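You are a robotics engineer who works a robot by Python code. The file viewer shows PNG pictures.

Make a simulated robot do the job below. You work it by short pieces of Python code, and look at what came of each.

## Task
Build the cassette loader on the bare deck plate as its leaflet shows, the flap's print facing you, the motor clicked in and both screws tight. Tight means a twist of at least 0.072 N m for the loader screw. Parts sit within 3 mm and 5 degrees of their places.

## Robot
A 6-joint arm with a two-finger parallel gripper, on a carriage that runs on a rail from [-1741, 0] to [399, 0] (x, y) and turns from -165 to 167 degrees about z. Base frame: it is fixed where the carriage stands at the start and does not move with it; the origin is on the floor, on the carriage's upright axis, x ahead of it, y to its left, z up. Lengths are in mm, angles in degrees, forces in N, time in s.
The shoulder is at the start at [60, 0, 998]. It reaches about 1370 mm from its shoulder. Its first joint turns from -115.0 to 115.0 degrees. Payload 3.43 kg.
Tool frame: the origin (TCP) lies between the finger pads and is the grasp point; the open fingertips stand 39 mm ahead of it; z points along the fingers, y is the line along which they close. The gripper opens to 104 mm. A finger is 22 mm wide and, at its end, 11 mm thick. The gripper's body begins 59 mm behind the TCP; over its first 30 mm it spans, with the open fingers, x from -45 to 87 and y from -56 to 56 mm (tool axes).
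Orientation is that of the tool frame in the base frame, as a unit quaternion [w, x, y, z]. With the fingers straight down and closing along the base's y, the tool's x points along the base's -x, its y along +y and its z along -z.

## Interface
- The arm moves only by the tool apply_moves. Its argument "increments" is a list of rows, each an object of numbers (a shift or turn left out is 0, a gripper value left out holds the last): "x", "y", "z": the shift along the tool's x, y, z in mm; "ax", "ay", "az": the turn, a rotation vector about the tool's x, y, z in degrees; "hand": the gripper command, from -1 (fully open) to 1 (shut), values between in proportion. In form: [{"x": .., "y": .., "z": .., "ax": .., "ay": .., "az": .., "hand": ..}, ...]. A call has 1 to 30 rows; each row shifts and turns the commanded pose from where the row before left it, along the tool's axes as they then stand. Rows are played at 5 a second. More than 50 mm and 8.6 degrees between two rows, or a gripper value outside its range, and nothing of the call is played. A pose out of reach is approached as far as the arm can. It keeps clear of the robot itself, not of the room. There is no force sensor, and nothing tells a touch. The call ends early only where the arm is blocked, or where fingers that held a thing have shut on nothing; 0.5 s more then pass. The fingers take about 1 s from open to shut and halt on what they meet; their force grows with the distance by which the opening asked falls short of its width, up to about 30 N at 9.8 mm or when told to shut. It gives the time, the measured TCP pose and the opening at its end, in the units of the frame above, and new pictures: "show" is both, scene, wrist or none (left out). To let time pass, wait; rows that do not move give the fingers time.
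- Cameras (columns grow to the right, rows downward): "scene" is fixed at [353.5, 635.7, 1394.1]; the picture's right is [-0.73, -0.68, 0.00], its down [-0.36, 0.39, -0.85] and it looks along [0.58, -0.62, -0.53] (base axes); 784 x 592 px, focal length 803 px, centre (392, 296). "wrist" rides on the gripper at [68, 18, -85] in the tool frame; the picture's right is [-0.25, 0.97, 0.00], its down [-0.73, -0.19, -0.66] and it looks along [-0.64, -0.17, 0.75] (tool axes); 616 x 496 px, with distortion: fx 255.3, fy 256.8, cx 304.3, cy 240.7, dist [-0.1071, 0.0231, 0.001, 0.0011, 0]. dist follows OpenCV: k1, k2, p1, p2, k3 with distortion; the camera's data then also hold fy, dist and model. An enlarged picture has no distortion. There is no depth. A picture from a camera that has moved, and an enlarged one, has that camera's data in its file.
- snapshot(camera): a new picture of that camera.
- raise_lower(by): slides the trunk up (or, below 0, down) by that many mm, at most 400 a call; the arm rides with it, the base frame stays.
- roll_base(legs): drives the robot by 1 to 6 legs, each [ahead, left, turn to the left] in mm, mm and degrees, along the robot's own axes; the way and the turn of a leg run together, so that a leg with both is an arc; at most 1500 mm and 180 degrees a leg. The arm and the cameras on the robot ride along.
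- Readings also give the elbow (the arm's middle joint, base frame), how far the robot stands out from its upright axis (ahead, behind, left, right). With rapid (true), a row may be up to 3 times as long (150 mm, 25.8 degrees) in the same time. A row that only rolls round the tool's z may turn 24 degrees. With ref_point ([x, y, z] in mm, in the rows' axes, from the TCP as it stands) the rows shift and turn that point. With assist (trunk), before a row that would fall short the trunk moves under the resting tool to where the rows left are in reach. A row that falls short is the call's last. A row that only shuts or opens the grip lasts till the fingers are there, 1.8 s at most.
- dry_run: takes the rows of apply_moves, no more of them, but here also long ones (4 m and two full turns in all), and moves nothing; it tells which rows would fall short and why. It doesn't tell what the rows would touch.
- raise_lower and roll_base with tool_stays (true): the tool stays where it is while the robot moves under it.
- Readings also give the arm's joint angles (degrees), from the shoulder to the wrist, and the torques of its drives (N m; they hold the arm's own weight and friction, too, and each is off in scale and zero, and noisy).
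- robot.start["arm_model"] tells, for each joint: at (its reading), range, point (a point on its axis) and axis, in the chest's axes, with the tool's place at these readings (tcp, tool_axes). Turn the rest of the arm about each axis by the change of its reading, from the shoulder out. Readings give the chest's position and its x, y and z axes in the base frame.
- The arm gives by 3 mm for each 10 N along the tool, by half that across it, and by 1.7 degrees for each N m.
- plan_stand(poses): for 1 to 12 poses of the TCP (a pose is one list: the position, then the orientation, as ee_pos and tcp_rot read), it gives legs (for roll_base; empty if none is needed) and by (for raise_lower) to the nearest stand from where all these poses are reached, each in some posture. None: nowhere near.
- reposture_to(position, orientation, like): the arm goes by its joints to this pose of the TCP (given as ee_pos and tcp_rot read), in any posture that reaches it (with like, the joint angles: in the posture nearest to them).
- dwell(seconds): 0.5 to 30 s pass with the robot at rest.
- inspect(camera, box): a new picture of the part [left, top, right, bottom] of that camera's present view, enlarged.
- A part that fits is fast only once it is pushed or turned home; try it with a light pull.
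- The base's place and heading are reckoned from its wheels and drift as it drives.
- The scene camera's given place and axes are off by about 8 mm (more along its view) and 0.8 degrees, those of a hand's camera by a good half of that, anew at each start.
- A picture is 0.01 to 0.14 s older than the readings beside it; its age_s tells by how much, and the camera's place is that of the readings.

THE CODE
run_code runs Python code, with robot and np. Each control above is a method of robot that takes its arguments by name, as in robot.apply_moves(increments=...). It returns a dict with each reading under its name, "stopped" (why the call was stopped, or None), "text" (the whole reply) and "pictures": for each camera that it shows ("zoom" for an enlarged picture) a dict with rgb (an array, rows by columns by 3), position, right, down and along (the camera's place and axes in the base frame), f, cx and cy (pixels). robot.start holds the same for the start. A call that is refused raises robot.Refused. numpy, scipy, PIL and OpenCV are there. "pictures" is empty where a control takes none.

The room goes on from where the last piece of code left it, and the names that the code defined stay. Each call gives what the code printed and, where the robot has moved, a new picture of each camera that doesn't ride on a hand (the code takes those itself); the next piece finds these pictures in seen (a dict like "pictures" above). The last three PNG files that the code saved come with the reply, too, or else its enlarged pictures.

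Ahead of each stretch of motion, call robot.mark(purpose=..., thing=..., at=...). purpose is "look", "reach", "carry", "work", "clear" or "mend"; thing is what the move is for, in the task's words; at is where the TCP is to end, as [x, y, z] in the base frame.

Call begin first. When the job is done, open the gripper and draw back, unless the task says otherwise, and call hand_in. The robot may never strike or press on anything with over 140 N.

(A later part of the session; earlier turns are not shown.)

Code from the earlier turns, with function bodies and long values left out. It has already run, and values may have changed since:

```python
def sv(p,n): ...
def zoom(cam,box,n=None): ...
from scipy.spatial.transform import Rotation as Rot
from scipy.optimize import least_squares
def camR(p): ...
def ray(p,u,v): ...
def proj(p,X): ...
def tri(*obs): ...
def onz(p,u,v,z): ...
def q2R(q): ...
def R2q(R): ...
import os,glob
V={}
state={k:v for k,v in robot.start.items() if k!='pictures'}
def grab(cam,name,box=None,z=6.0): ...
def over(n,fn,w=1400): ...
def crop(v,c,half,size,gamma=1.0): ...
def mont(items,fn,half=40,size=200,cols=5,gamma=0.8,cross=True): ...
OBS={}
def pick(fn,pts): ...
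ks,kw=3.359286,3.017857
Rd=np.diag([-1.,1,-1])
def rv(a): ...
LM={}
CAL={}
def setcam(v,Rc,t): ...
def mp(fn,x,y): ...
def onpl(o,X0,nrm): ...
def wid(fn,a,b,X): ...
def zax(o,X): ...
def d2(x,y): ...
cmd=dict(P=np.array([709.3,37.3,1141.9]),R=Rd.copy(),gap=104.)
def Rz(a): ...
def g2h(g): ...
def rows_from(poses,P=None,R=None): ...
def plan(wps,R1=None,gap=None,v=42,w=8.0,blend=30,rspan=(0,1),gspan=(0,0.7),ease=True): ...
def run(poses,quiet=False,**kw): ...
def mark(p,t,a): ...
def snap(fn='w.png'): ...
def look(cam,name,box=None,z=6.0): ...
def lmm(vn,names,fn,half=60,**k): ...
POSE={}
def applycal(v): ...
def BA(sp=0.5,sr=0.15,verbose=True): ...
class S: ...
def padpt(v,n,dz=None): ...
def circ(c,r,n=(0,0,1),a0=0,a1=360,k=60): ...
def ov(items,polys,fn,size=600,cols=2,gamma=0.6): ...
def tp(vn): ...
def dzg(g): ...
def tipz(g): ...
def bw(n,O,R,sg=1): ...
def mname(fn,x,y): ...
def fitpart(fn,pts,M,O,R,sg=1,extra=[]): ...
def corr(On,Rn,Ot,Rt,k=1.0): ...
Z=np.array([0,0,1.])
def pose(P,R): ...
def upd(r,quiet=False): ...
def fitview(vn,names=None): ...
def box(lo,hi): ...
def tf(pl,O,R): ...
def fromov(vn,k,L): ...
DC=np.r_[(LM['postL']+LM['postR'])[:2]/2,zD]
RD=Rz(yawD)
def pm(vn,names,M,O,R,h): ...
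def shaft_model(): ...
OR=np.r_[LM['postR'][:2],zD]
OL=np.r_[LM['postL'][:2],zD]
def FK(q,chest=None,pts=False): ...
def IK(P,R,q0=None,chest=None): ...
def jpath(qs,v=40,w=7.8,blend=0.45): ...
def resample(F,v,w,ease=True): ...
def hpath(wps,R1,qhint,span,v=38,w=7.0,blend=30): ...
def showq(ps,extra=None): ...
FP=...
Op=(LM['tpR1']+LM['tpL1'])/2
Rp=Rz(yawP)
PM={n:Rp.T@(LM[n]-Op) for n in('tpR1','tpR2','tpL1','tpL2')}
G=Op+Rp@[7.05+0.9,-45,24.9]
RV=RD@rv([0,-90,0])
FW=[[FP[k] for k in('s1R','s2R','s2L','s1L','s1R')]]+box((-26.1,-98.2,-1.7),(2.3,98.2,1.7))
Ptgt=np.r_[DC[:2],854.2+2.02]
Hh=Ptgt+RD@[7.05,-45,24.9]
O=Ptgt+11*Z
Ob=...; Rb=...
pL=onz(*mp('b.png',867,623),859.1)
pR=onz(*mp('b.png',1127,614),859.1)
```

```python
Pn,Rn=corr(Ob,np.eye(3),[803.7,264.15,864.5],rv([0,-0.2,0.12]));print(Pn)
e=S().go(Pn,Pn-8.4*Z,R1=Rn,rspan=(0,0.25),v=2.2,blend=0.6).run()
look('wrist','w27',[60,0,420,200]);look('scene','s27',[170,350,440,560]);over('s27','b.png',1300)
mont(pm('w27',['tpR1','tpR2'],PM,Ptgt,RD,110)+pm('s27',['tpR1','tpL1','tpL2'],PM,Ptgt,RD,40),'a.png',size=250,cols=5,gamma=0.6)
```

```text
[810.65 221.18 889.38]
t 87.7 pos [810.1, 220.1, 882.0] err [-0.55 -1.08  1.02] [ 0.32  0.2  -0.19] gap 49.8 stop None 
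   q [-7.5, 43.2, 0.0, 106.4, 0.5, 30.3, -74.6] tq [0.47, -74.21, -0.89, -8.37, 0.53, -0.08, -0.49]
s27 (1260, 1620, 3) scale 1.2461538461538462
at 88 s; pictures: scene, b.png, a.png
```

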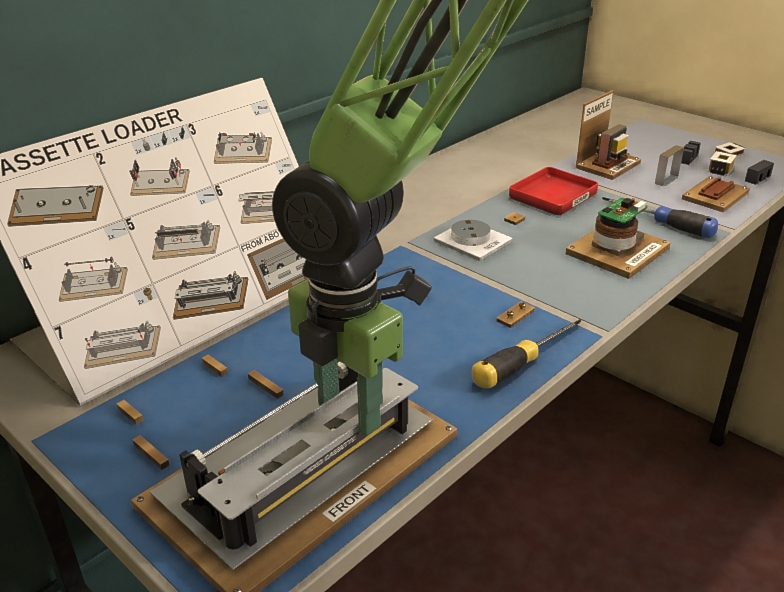

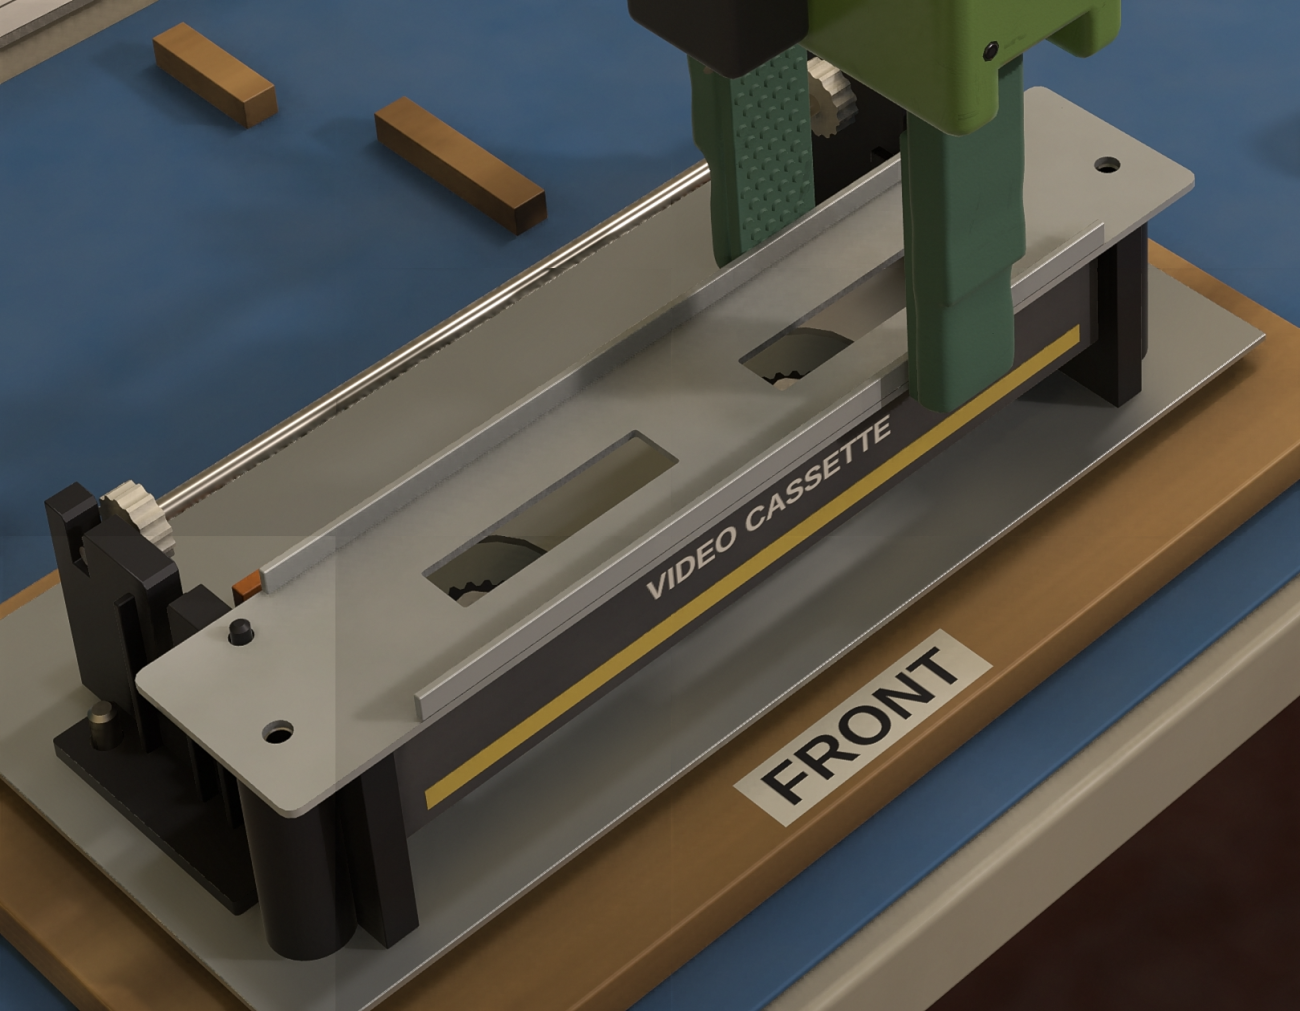

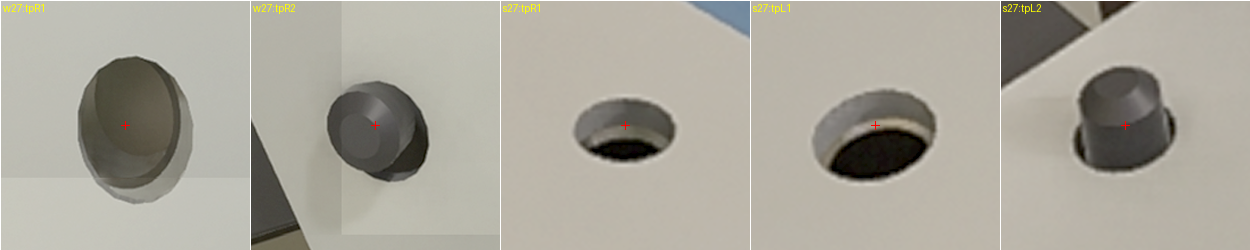

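```python
print(LM['s1'],LM['s2'])
G=LM['s1']+[0,0,21.3-4.1]
mark('clear','top plate',cmd['P']+25*Z)
S().grip(60).run(quiet=True)
mark('reach','screw',G)
S().go([*cmd['P'][:2],915],[825,90,912],[G[0],G[1],870],G+10*Z,R1=Rz(124)@Rd,rspan=(0.1,0.85),blend=16,v=38,gap=16,gspan=(0.25,0.7)).dry().run()
look('wrist','w28',[200,90,420,280]);over('w28','a.png',1000)
look('scene','s28',[460,260,580,350]);over('s28','b.png',784)
look('scene','s29',[190,370,430,530])
mont(pm('s29',['tpR1','tpR2','tpL1','tpL2'],PM,Ptgt,RD,40),'c.png',size=300,cols=4,gamma=0.6)
```

```text
[ 849.04 -115.5   796.45] [ 848.9  -143.61  796.45]
13 rows; every row is in reach
t 91.4 pos [847.5, -114.5, 821.4] err [-1.54  1.   -2.25] [ 0.36 -0.06  0.21] gap 15.9 stop None 
   q [17.3, 48.3, 0.0, 104.4, 0.7, 27.3, -133.8] tq [0.9, -77.16, -1.37, -7.53, -0.06, -0.12, -0.03]
w28 (1198, 1414, 3) scale 1.414
s28 (591, 783, 3) scale 0.9987244897959184
at 91 s; pictures: scene, a.png, b.png, c.png
```

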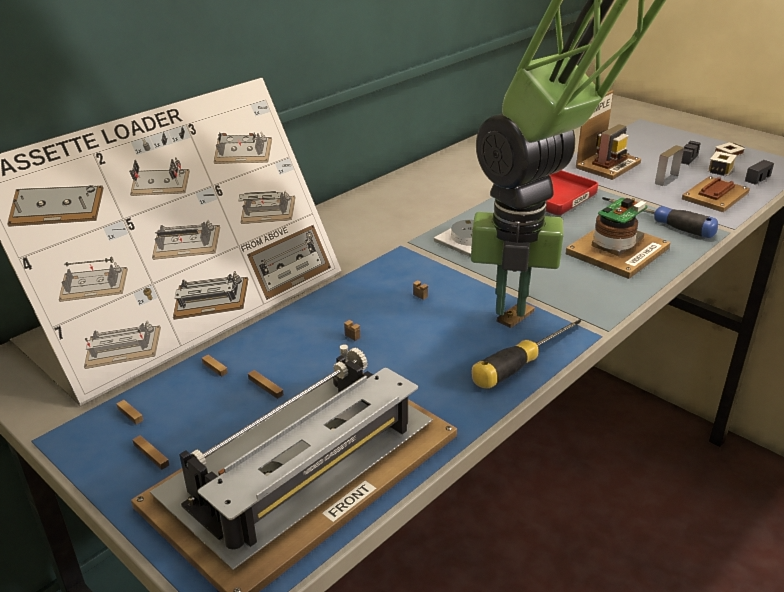

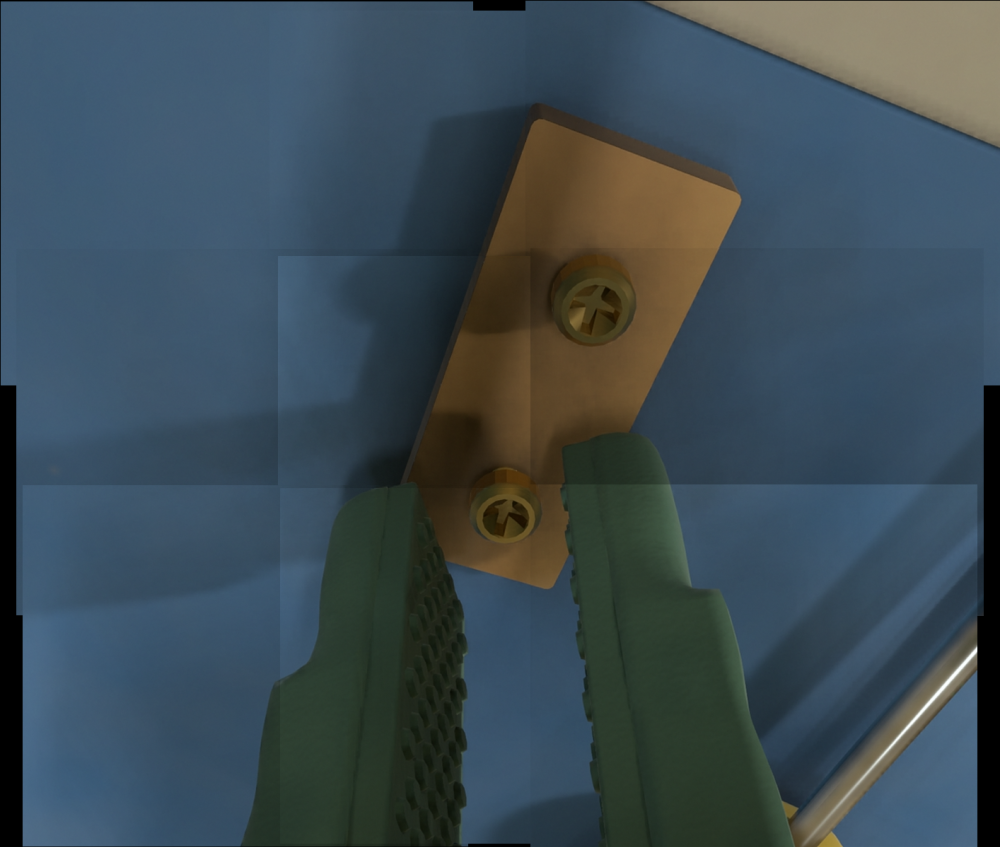

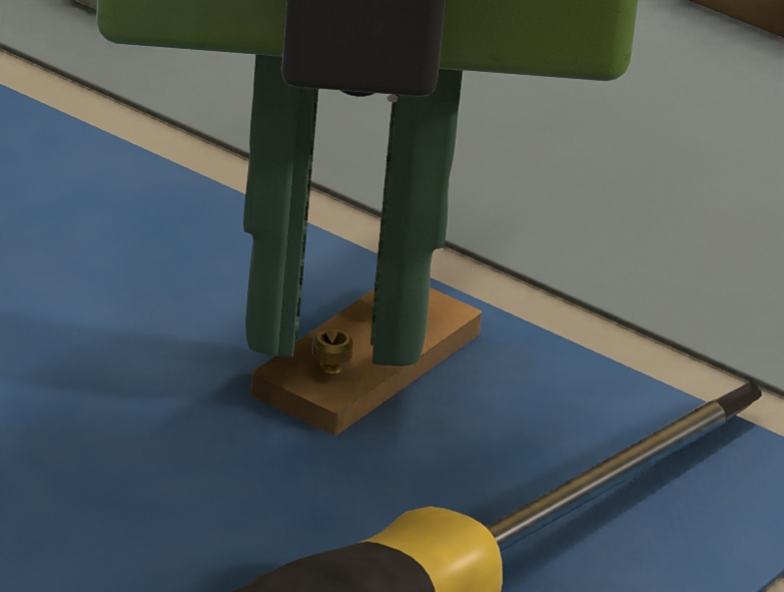

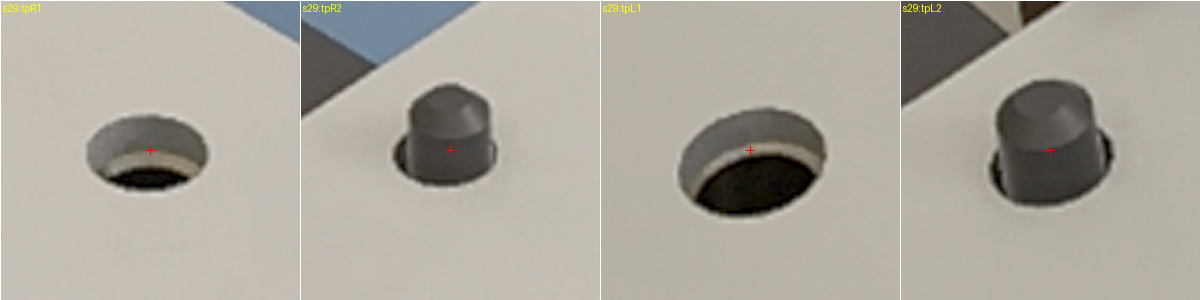

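```python
def fitview(vn):
    v=V[vn];ob=[(n,uv) for (w_,n),uv in OBS.items() if w_==vn and n in LM]
    sn='s'+vn[1:];pb=[(n,uv) for (w_,n),uv in OBS.items() if w_==sn and n.startswith('pad')]
    def res(d):
        R=rv(d[3:])@v['R'];P=v['P']+d[:3];Rc=R@CAL['Rm'];t=P+R@CAL['tm']
        c=(np.array([LM[n] for n,_ in ob])-t)@Rc
        r2=[(proj(V[sn],padpt(dict(v,d=d),n))-uv)/1.5 for n,uv in pb]
        return np.r_[(v['f']*c[:,:2]/c[:,2:]+[v['cx'],v['cy']]-np.array([uv for _,uv in ob])).ravel(),np.ravel(r2),d[:3]/1.5,d[3:]/0.15]
    s=least_squares(res,np.zeros(6),loss='soft_l1',f_scale=2);POSE[vn[1:]]=np.r_[s.x,dzg(v['gap']),0];applycal(v)
    if sn in V: applycal(V[sn])
    P,R=tp(vn);print(vn,'P',P,'d',s.x,'vs cmd',P-v['cmdP'],np.degrees(Rot.from_matrix(R@v['cmdR'].T).as_rotvec()),'res',np.hypot(*s.fun[:-6].reshape(-1,2).T).round(1))
mont([('w28',n,proj(V['w28'],LM[n]),80) for n in('s1','s2')]+[('s28',n,proj(V['s28'],padpt(V['s28'],n)),30) for n in('pad--t','pad+-t')],'a.png',size=300,cols=4,gamma=0.5)
```

```text
at 91 s; pictures: a.png
```

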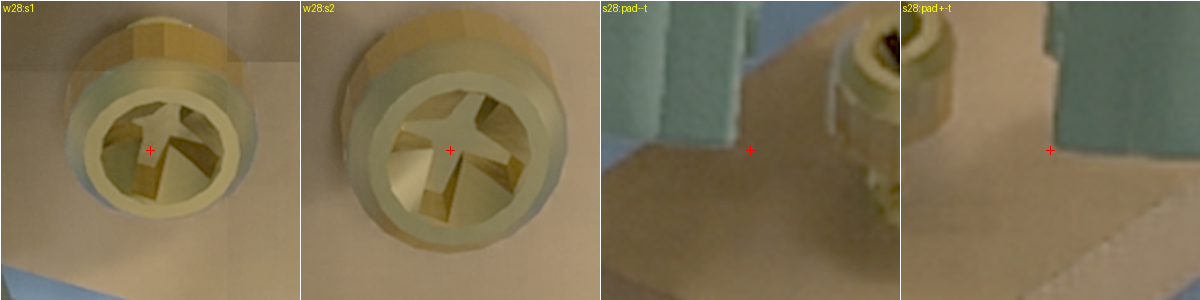

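```python
pick('a.png',[(162,153),(458,158),(738,148),(1054,153)]);fitview('w28')
P,R=tp('w28');tip=P+R@[0,0,17.2];print('head in tool',R.T@(LM['s1']-P))
Pn,Rn=corr(tip,R,LM['s1'],Rz(124)@Rd,0.7);print(Pn)
S().go(Pn+6*Z,Pn,R1=Rn,rspan=(0,0.4),v=4,blend=1).wait().grip(0).run()
look('wrist','w30',[260,150,360,230]);look('scene','s30',[460,260,580,350])
ov([('w30',LM['s1'],14),('s30',LM['s1'],16)],[[[LM['s1']]]],'a.png',gamma=0.5)
```

```text
w28 P [ 848.   -114.61  821.31] d [ 0.5  -0.11 -0.09  0.03 -0.02 -0.06] vs cmd [-1.04  0.89 -2.33] [ 0.39 -0.08  0.14] res [1.9 1.2 0.5 2. ]
head in tool [ 1.44 -0.24 24.86]
[ 850.08 -116.41  815.98]
t 93.0 pos [848.2, -116.0, 813.2] err [-1.88  0.41 -2.78] [0.22 0.1  0.15] gap 8.8 stop None 
   q [17.2, 48.9, 0.0, 104.1, -0.2, 27.3, -132.9] tq [0.46, -78.9, -1.1, -7.3, 0.06, -0.12, -0.12]
at 93 s; pictures: scene, a.png
```

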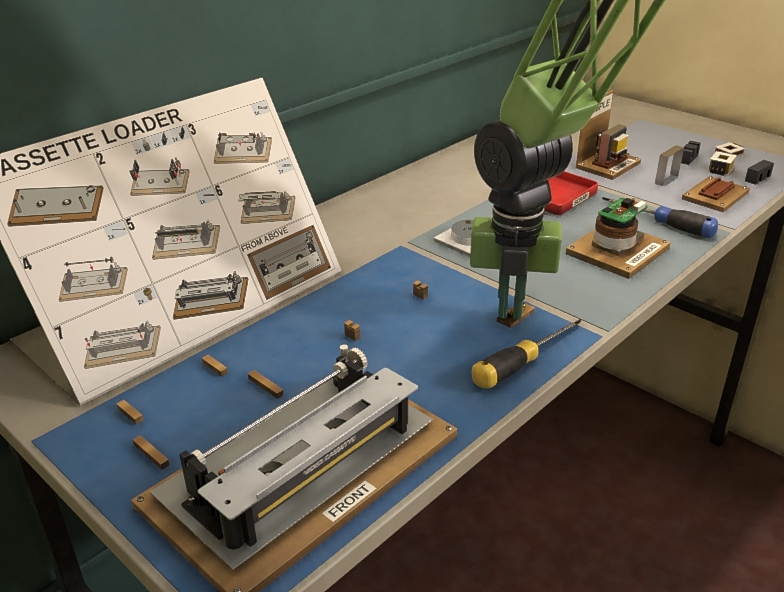

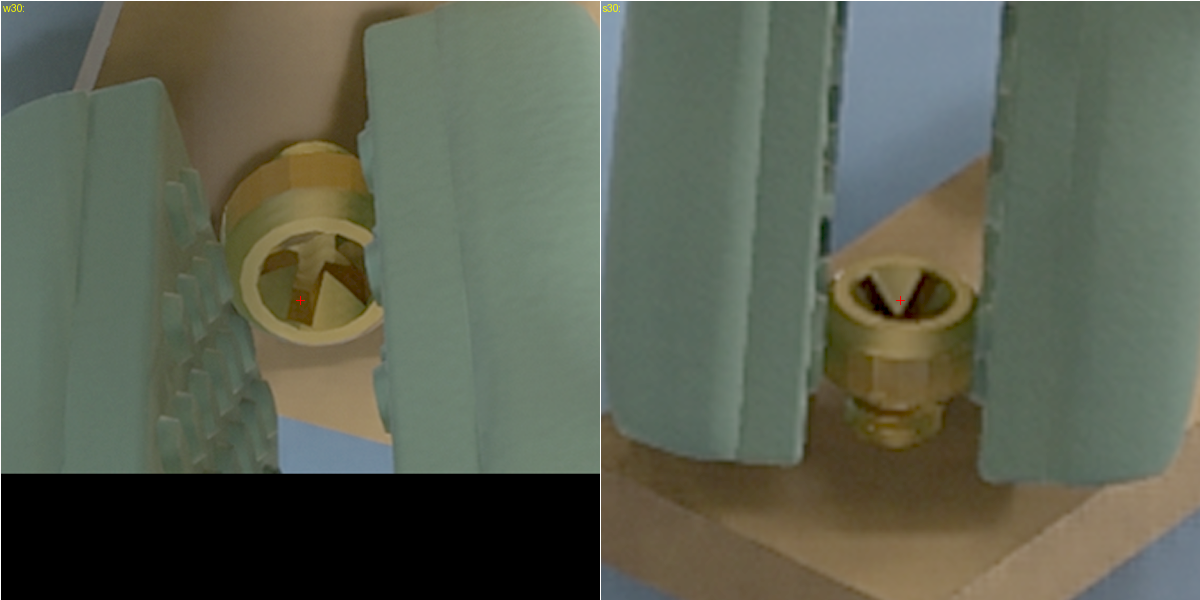

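```python
PR=np.r_[LM['postR'][:2],856.0];PL=np.r_[LM['postL'][:2],855.9]
mark('carry','screw',PR+26*Z)
S().go([*cmd['P'][:2],860],[825,40,915],PR+58*Z,PR+35.5*Z,R1=rv([-0.3,0,0])@Rz(133)@Rd,rspan=(0.15,0.8),blend=25,v=34).run()
look('wrist','w31',[0,0,616,330]);over('w31','a.png');look('scene','s31',[340,320,460,410])
ov([('w31',PR+10*Z,20),('s31',PR+10*Z,18)],[[[PR]]],'b.png',gamma=0.55)
```

```text
t 95.9 pos [802.9, 149.9, 889.4] err [-0.61 -0.86 -2.1 ] [ 0.29  0.26 -0.03] gap 8.8 stop None 
   q [-2.5, 41.6, 0.0, 109.2, 0.1, 29.5, -122.2] tq [0.17, -72.14, -1.27, -7.74, -0.02, -0.06, -0.09]
w31 (2299, 4225, 3) scale 3.017857142857143
at 96 s; pictures: scene, a.png, b.png
```

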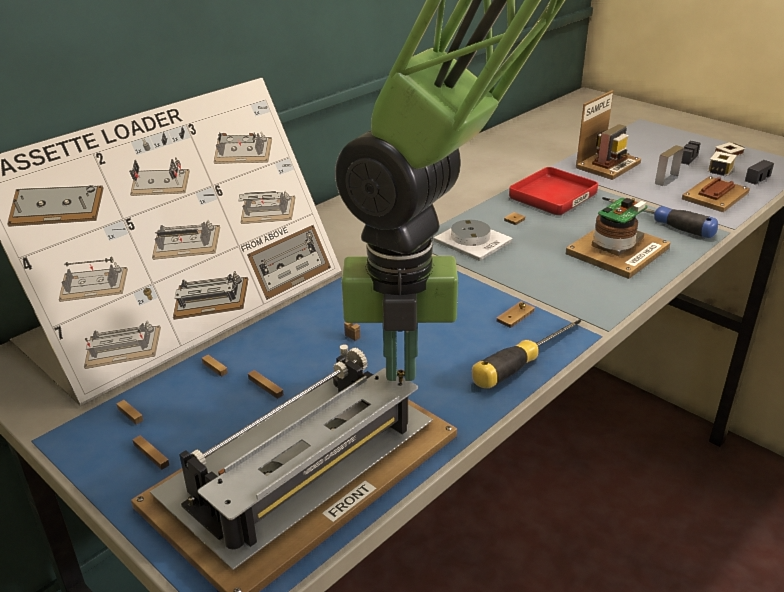

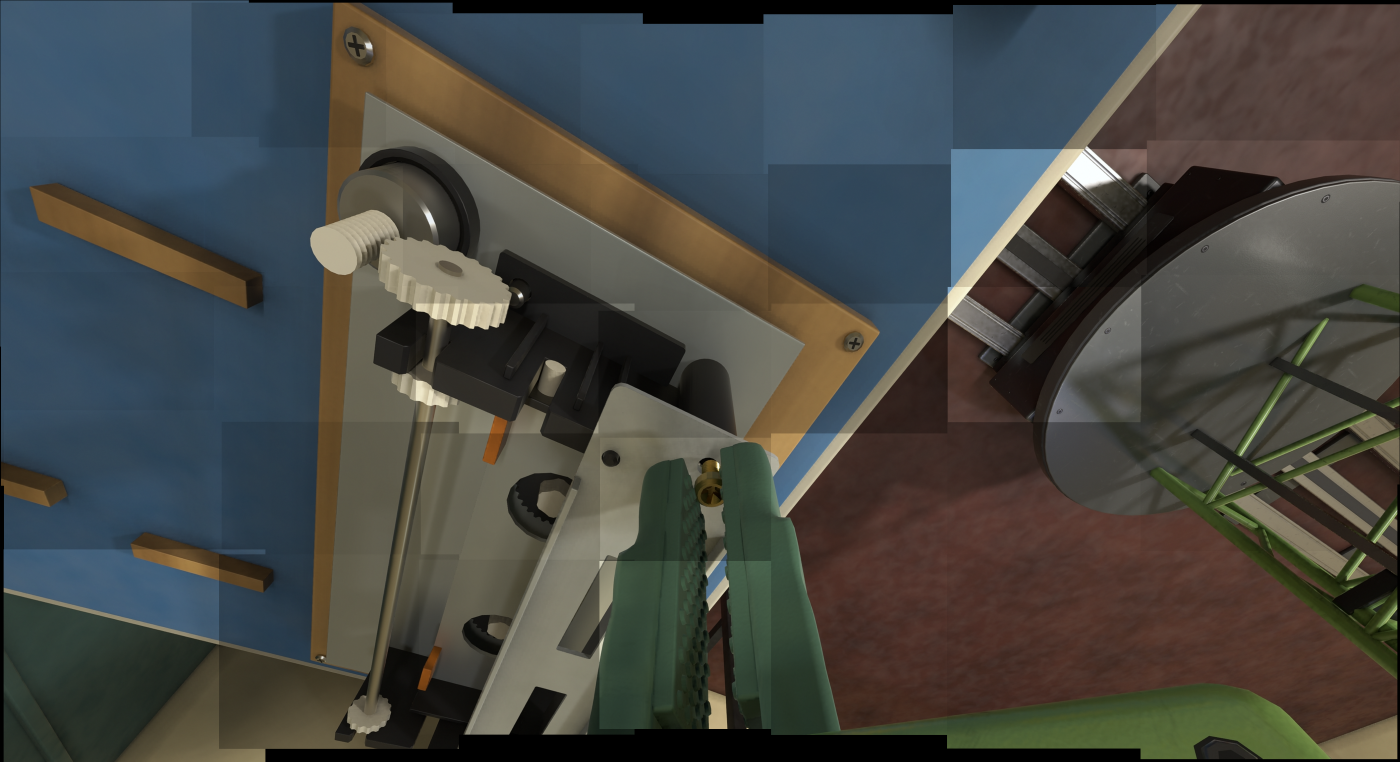

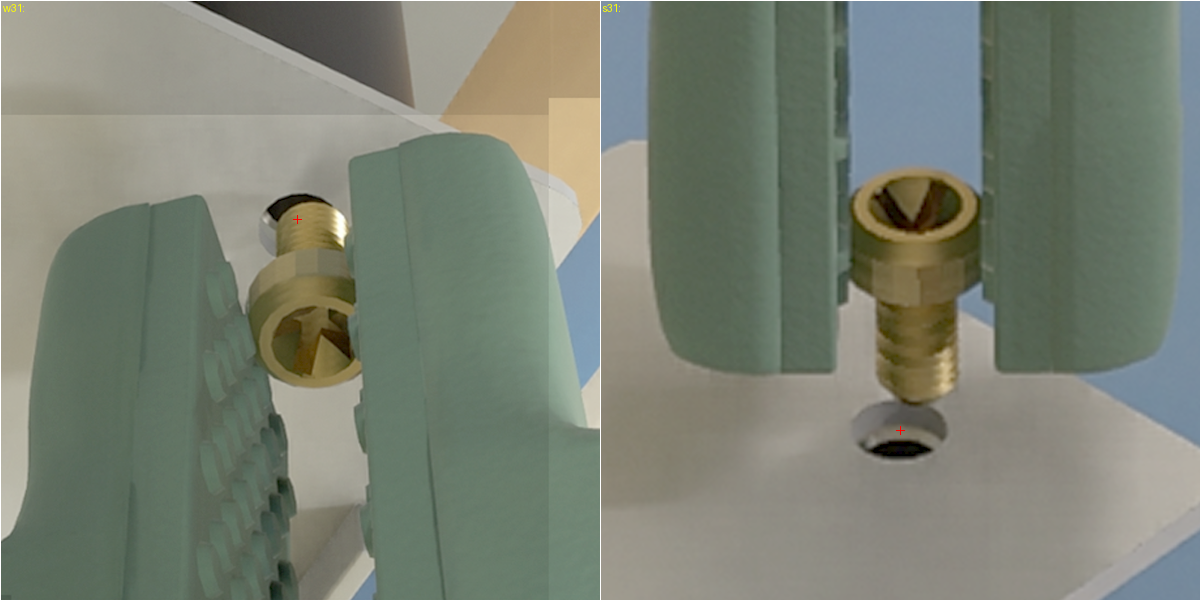

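```python
oh=[mp('b.png',313,341),mp('b.png',916,204)]
lmm('w31',['scrBR','scrFR','scrBL'],'a.png',half=90,size=250,cols=3,gamma=0.6)
```

```text
at 96 s; pictures: a.png
```

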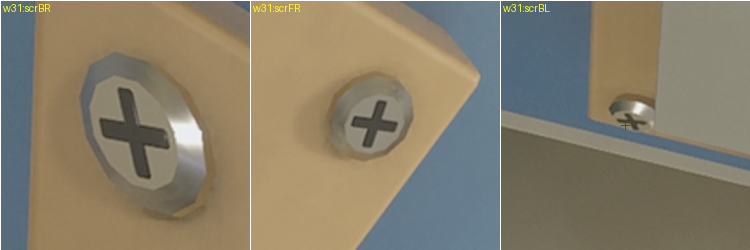

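```python
pick('a.png',[(134,133),(374,123),(631,122)]);fitview('w31')
Hd,e=tri(*oh);P,R=tp('w31');print(Hd,e,'in tool',R.T@(Hd-P),'post',PR)
def screwm(H,a): return [circ(H,3.55,a),circ(H+a*1.2,4.45,a),circ(H+a*6.2,4.45,a),circ(H+a*13.4,2.3,a)]
ov([('w31',PR+10*Z,12),('s31',PR+9*Z,12)],[screwm(Hd,R[:,2]),[circ(PR,2.8)]],'b.png',gamma=0.55,size=650)
```

```text
w31 P [803.15 149.78 890.14] d [ 0.25 -0.12  0.74 -0.    0.01 -0.06] vs cmd [-0.36 -0.98 -1.36] [ 0.28  0.26 -0.09] res [0.2 0.3 0.2]
[803.41 149.52 872.61] [0.1, 0.1] in tool [ 0.42 -0.07 17.53] post [803.51 150.76 856.  ]
at 96 s; pictures: b.png
```

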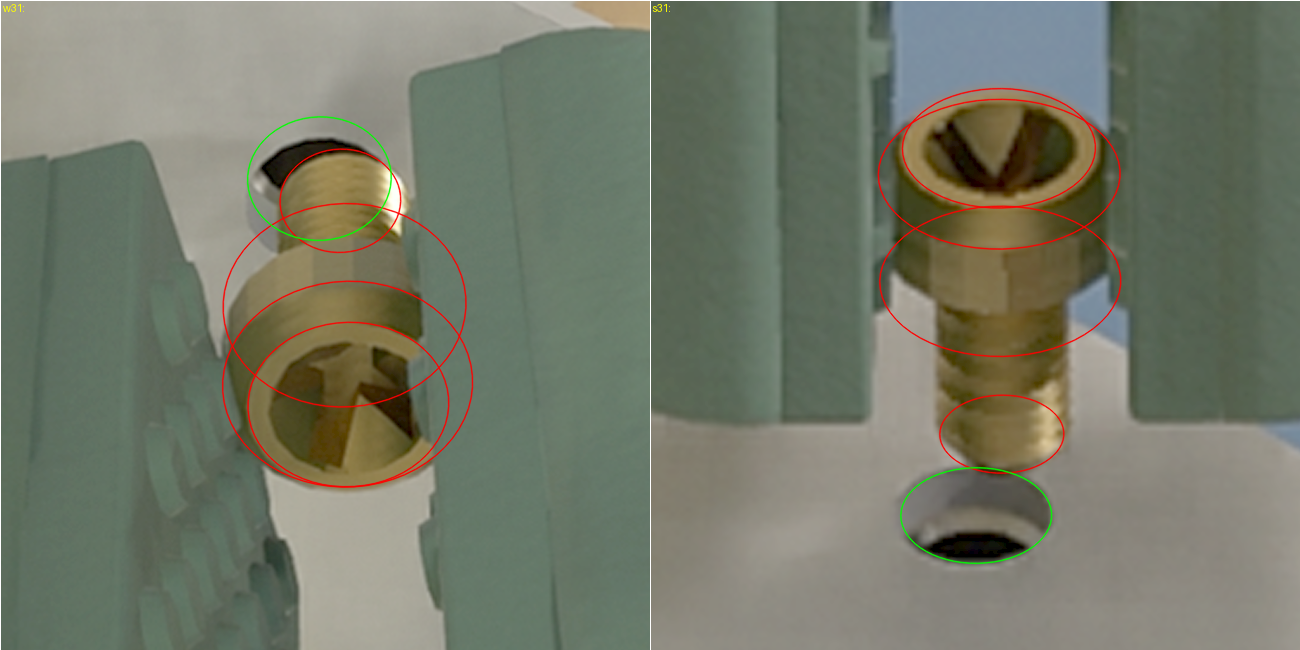

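```python
HT=R.T@(Hd-P)
Pn,Rn=corr(Hd+R[:,2]*13.4,np.eye(3),PR+[0,0,2.0],rv([0,-0.2,0]));print(Pn)
S().go(Pn,Pn-7.5*Z,R1=Rn,rspan=(0,0.2),v=2,blend=0.4).run()
def headz(vn,Pp,fn='b.png'):
    c=proj(V['s0'],Pp+8*Z)/6
    look('scene','s'+vn,[c[0]-50,c[1]-40,c[0]+50,c[1]+40]);look('wrist','w'+vn,[262,160,362,240])
    ov([('w'+vn,Pp+8*Z,12),('s'+vn,Pp+6*Z,12)],[[[Pp+k*Z] for k in (4.1,6.1,8.1,10.1,12.1)],[circ(Pp,2.8)]],fn,gamma=0.55,size=600)
headz('32',PR)
```

```text
[803.56 152.01 890.29]
t 97.5 pos [802.6, 151.6, 882.4] err [-0.96 -0.41 -0.39] [0.36 0.05 0.33] gap 8.8 stop None 
   q [-2.7, 42.0, 0.0, 109.6, -0.2, 28.2, -122.2] tq [-1.21, -72.78, -1.26, -7.48, 0.04, 0.05, -0.05]
at 97 s; pictures: scene, b.png
```

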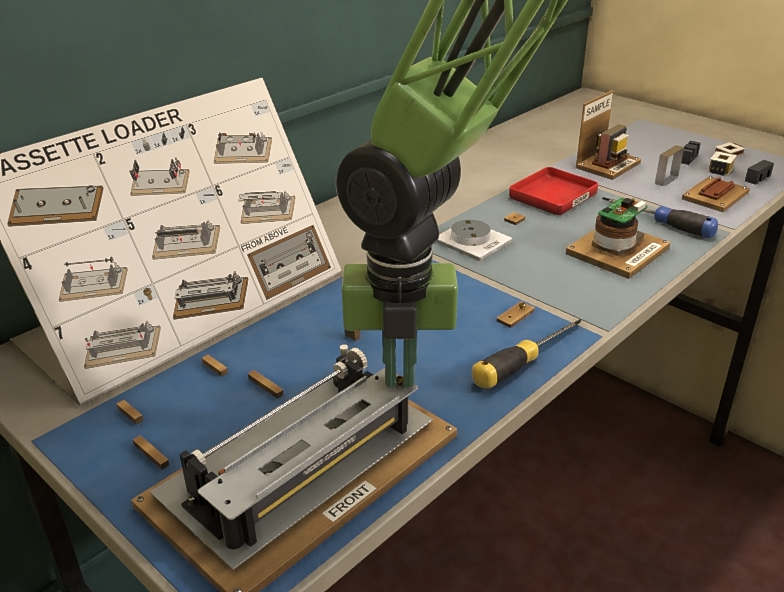

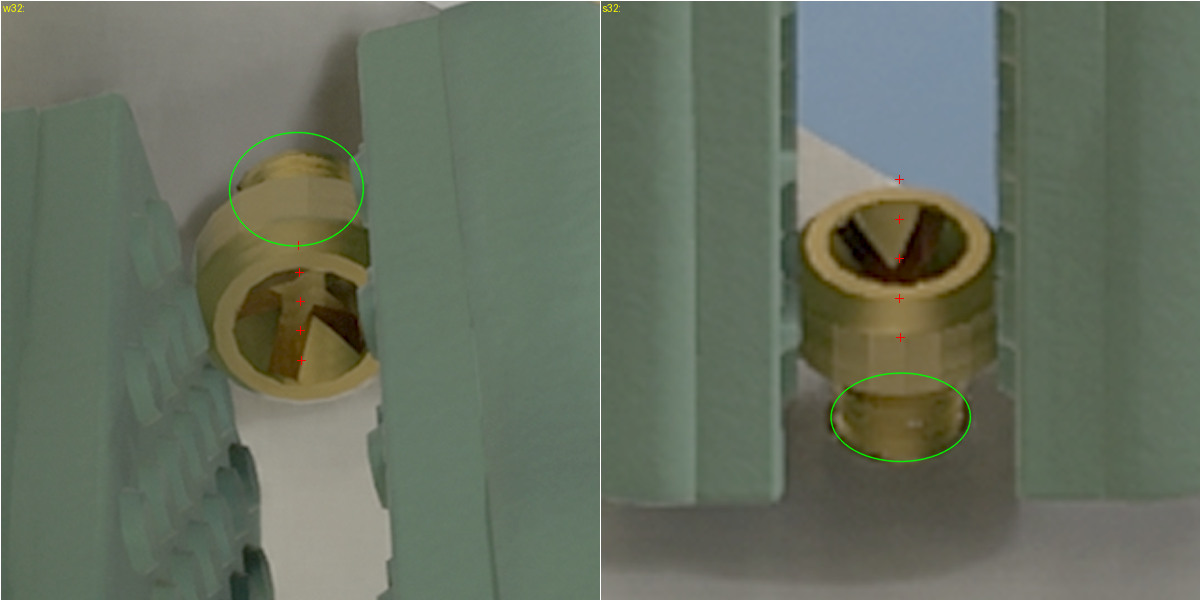

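```python
S().go(cmd['P']-2.8*Z,v=1.4,ease=False).run()
headz('33',PR)
```

```text
t 98.0 pos [803.4, 152.6, 881.0] err [-0.16  0.59  1.01] [ 0.16 -0.11  0.23] gap 8.8 stop None 
   q [-2.7, 42.1, 0.0, 109.6, -0.4, 28.0, -121.9] tq [-2.53, -67.19, -1.05, -5.8, 0.74, 0.75, -0.31]
at 98 s; pictures: scene, b.png
```

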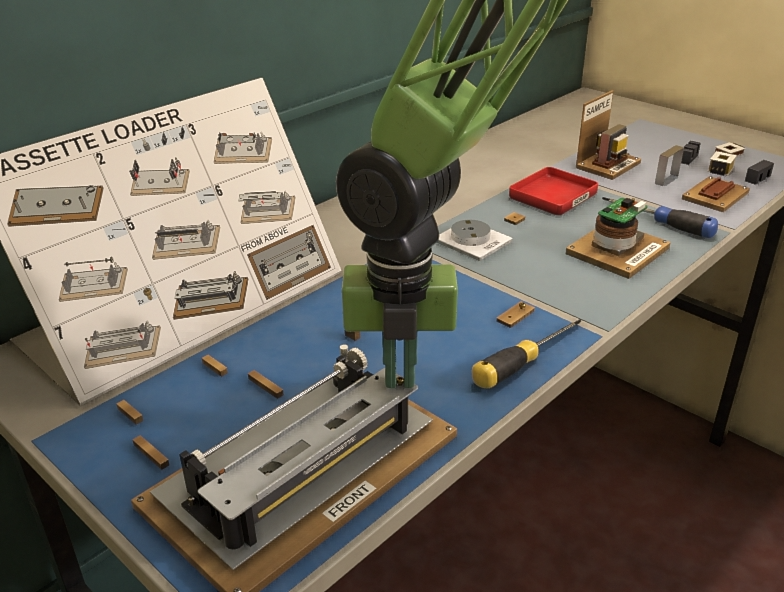

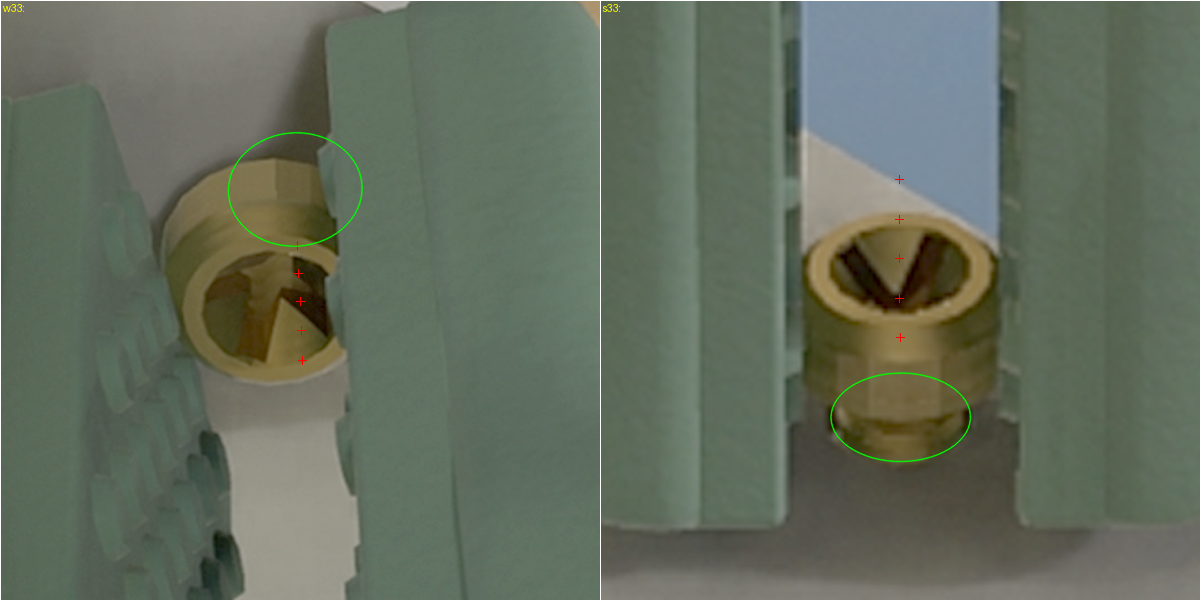

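```python
def roll(s,ang,shift=None,step=23.5):
    ang=float(ang)
    if shift is not None:
        a=np.sign(ang)*8;s.add([(s.c['P']+np.array(shift,float),s.c['R']@rv([0,0,a]),None)]);ang-=a
    n=int(np.ceil(abs(ang)/step))
    for i in range(n): s.add([(s.c['P'],s.c['R']@rv([0,0,ang/n]),None)])
    return s
S.roll=roll
mark('work','screw',cmd['P'])
S().roll(180,shift=[0.2,-0.6,0]).run()
headz('34',PR)
```

```text
t 100.5 pos [803.0, 150.0, 880.9] err [-0.76 -1.41  0.91] [ 0.16 -0.11  0.33] gap 9.5 stop None 
   q [-2.6, 42.2, 0.0, 109.5, -0.4, 27.9, 58.0] tq [-5.73, -67.43, -1.34, -5.23, 0.94, 1.14, -0.36]
at 101 s; pictures: scene, b.png
```

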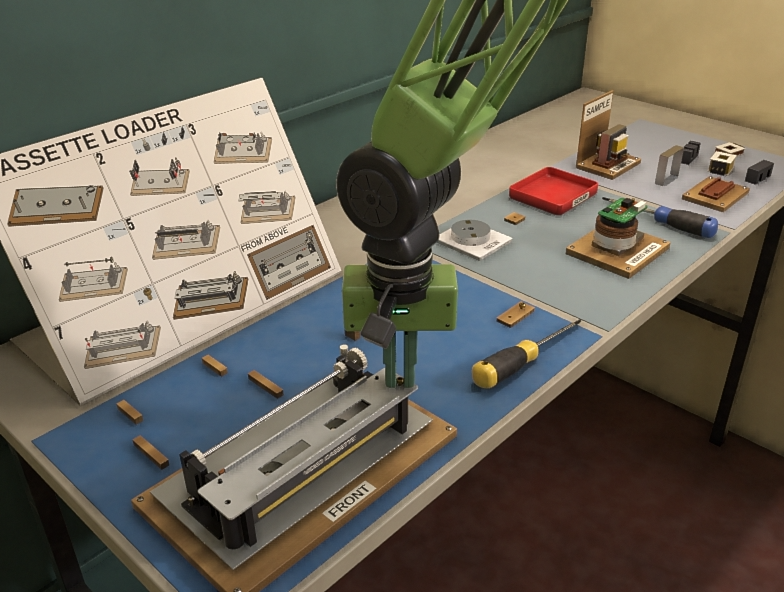

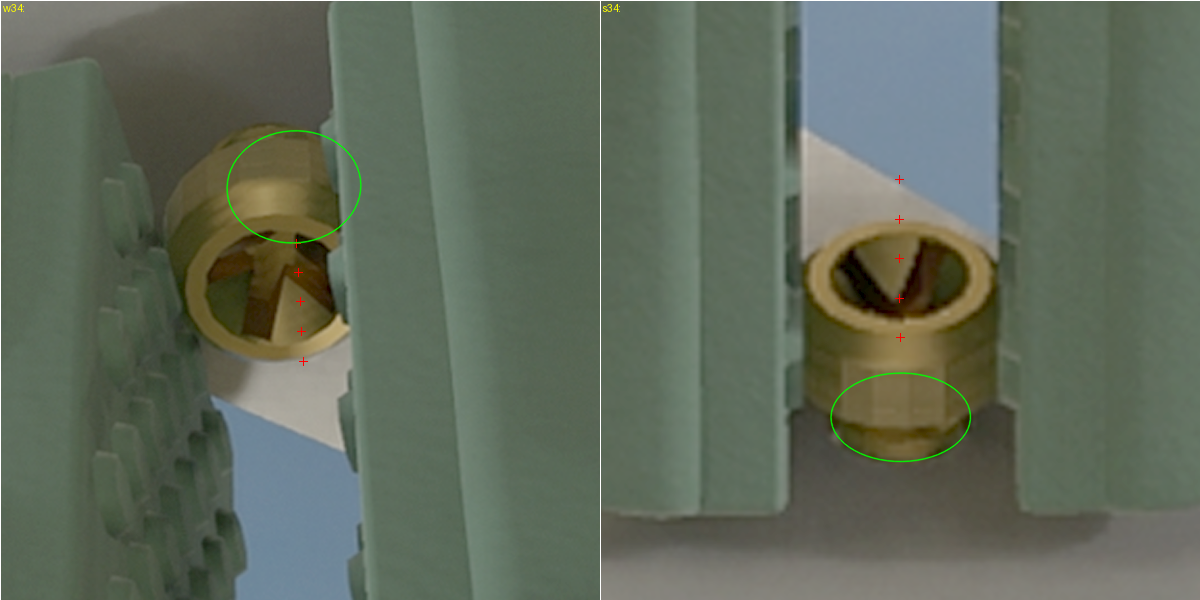

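```python
S().roll(110,shift=[0.1,-0.5,1.0]).run()
S().grip(14).roll(-336).run()
look('wrist','w35',[0,0,616,330]);over('w35','a.png');look('scene','s35',[350,340,450,420])
ov([('w35',PR+8*Z,14),('s35',PR+6*Z,14)],[[[PR+k*Z] for k in (4.1,6.1,8.1,10.1,12.1)],[circ(PR,2.8)]],'b.png',gamma=0.55,size=600);print(cmd['P'])
```

```text
t 102.3 pos [803.2, 151.1, 879.5] err [-0.66  0.19 -1.49] [0.21 0.07 0.07] gap 9.5 stop None 
   q [-2.6, 42.2, 0.0, 109.5, -0.5, 28.2, 168.2] tq [-1.8, -72.94, -1.63, -8.64, 0.22, -1.74, -0.17]
t 107.1 pos [803.8, 151.0, 879.8] err [-0.06  0.09 -1.19] [0.07 0.2  0.31] gap 13.5 stop None 
   q [-2.6, 42.2, 0.0, 109.5, -0.5, 28.2, -168.0] tq [0.23, -73.68, -0.7, -7.59, 0.0, 0.21, -0.02]
w35 (2299, 4225, 3) scale 3.017857142857143
[803.86 150.91 880.99]
at 107 s; pictures: scene, a.png, b.png
```

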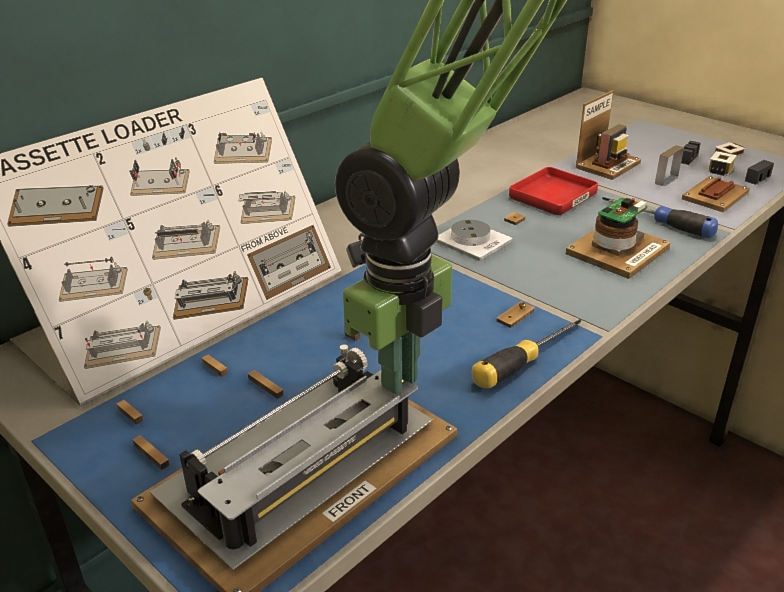

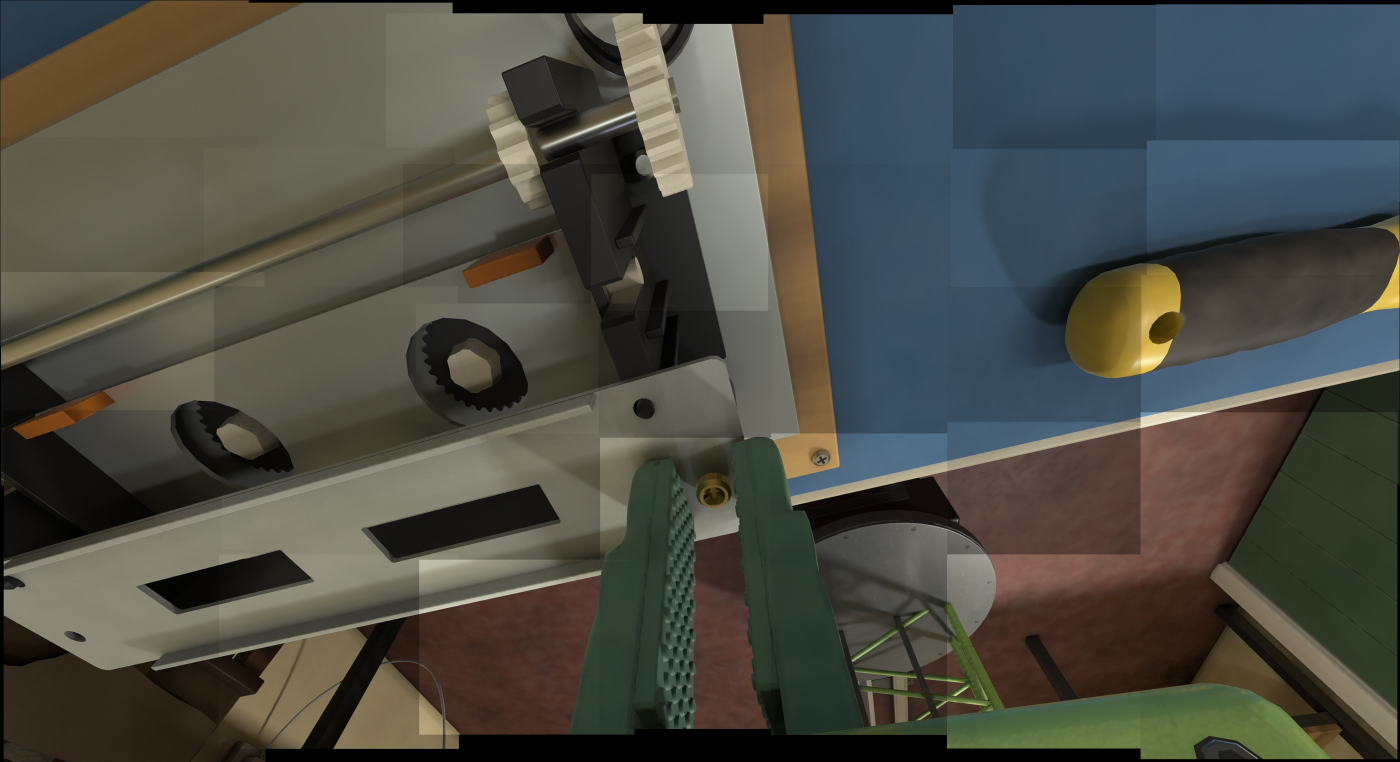

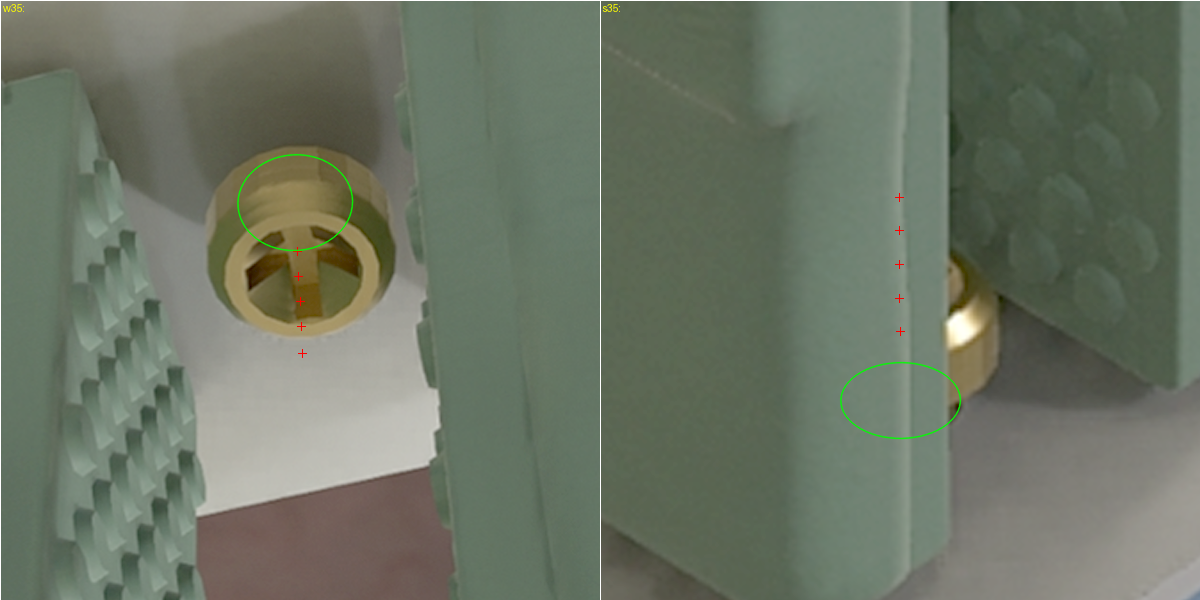

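```python
pick('b.png',[(302,274,'head')])
lmm('w35',['scrFR','hubR','hubL'],'a.png',half=110,size=300,cols=3,gamma=0.6)
```

```text
at 107 s; pictures: a.png
```

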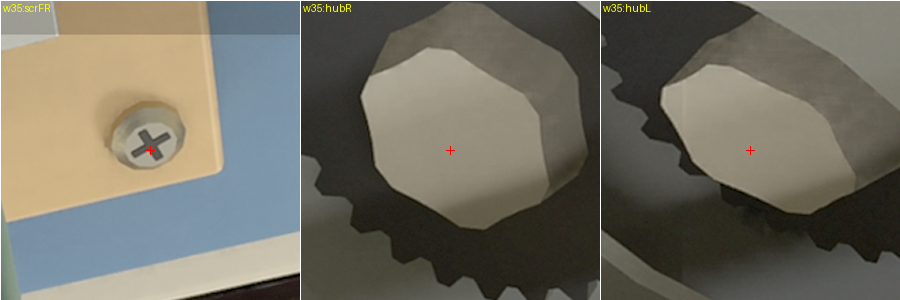

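```python
pick('a.png',[(150,145),(455,138),(758,139)])
pick('b.png',[(1173,393,'pad+-t'),(949,541,'pad--t')])
fitview('w35');print('head',zax((V['w35'],*OBS[('w35','head')]),PR)-PR)
P,R=tp('w35');print('axis at head',P+R@[0,0,19]-PR)
```

```text
w35 P [803.39 151.17 880.57] d [-0.41  0.17  0.77  0.09 -0.15  0.05] vs cmd [-0.47  0.26 -0.43] [0.16 0.06 0.36] res [1.  1.3 0.7 1.2 1.6]
head [-0.01 -0.06  7.3 ]
axis at head [-0.07  0.36  5.57]
at 107 s; pictures: none, as the robot has not moved
```

```python
def sview(vn,Pp):
    c=proj(V['s0'],Pp+8*Z)/6;look('scene','s'+vn,[c[0]-50,c[1]-40,c[0]+50,c[1]+40]);look('wrist','w'+vn,[262,160,362,240])
def showh(vns,Pp,fn='b.png',size=400):
    ov([(c+vn,Pp+6*Z,10) for c in 'sw' for vn in vns],[[[Pp+k*Z] for k in (4.1,6.1,8.1)],[circ(Pp+4.2*Z,3.55)]],fn,gamma=0.55,size=size,cols=len(vns))
S().grip(0).roll(336,shift=[0,-0.3,-0.6]).run()
S().grip(14).roll(-336,shift=[0,0,-0.4]).run();sview('36',PR)
S().grip(0).roll(336,shift=[0,0,-0.4]).run()
S().grip(14).roll(-336,shift=[0,0,-0.3]).run();sview('37',PR)
showh(['35','36','37'],PR)
```

```text
t 112.2 pos [802.4, 151.0, 878.9] err [-1.46  0.39 -1.49] [ 0.19  0.18 -0.04] gap 8.9 stop None 
   q [-2.6, 42.3, 0.0, 109.5, -0.2, 28.2, 168.0] tq [0.28, -74.06, -1.45, -7.06, 0.28, -0.31, -0.22]
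t 117.0 pos [802.2, 151.3, 879.0] err [-1.66  0.69 -0.99] [ 0.41 -0.03  0.2 ] gap 13.5 stop None 
   q [-2.6, 42.3, 0.0, 109.6, 0.3, 28.0, -168.7] tq [-0.97, -72.42, -0.99, -7.72, -0.02, 0.0, 0.03]
t 122.0 pos [804.4, 151.1, 878.2] err [ 0.54  0.49 -1.39] [ 0.01 -0.09 -0.04] gap 8.7 stop None 
   q [-2.7, 42.3, 0.0, 109.6, -0.8, 27.9, 168.8] tq [-0.75, -72.7, -0.71, -7.39, 0.11, 0.24, -0.3]
t 126.9 pos [803.8, 151.3, 879.2] err [-0.06  0.69 -0.09] [ 0.07 -0.14  0.43] gap 13.5 stop None 
   q [-2.6, 42.2, 0.0, 109.7, -0.5, 27.8, -168.1] tq [0.26, -68.85, -0.56, -6.84, -0.03, 0.16, -0.05]
at 127 s; pictures: scene, b.png
```

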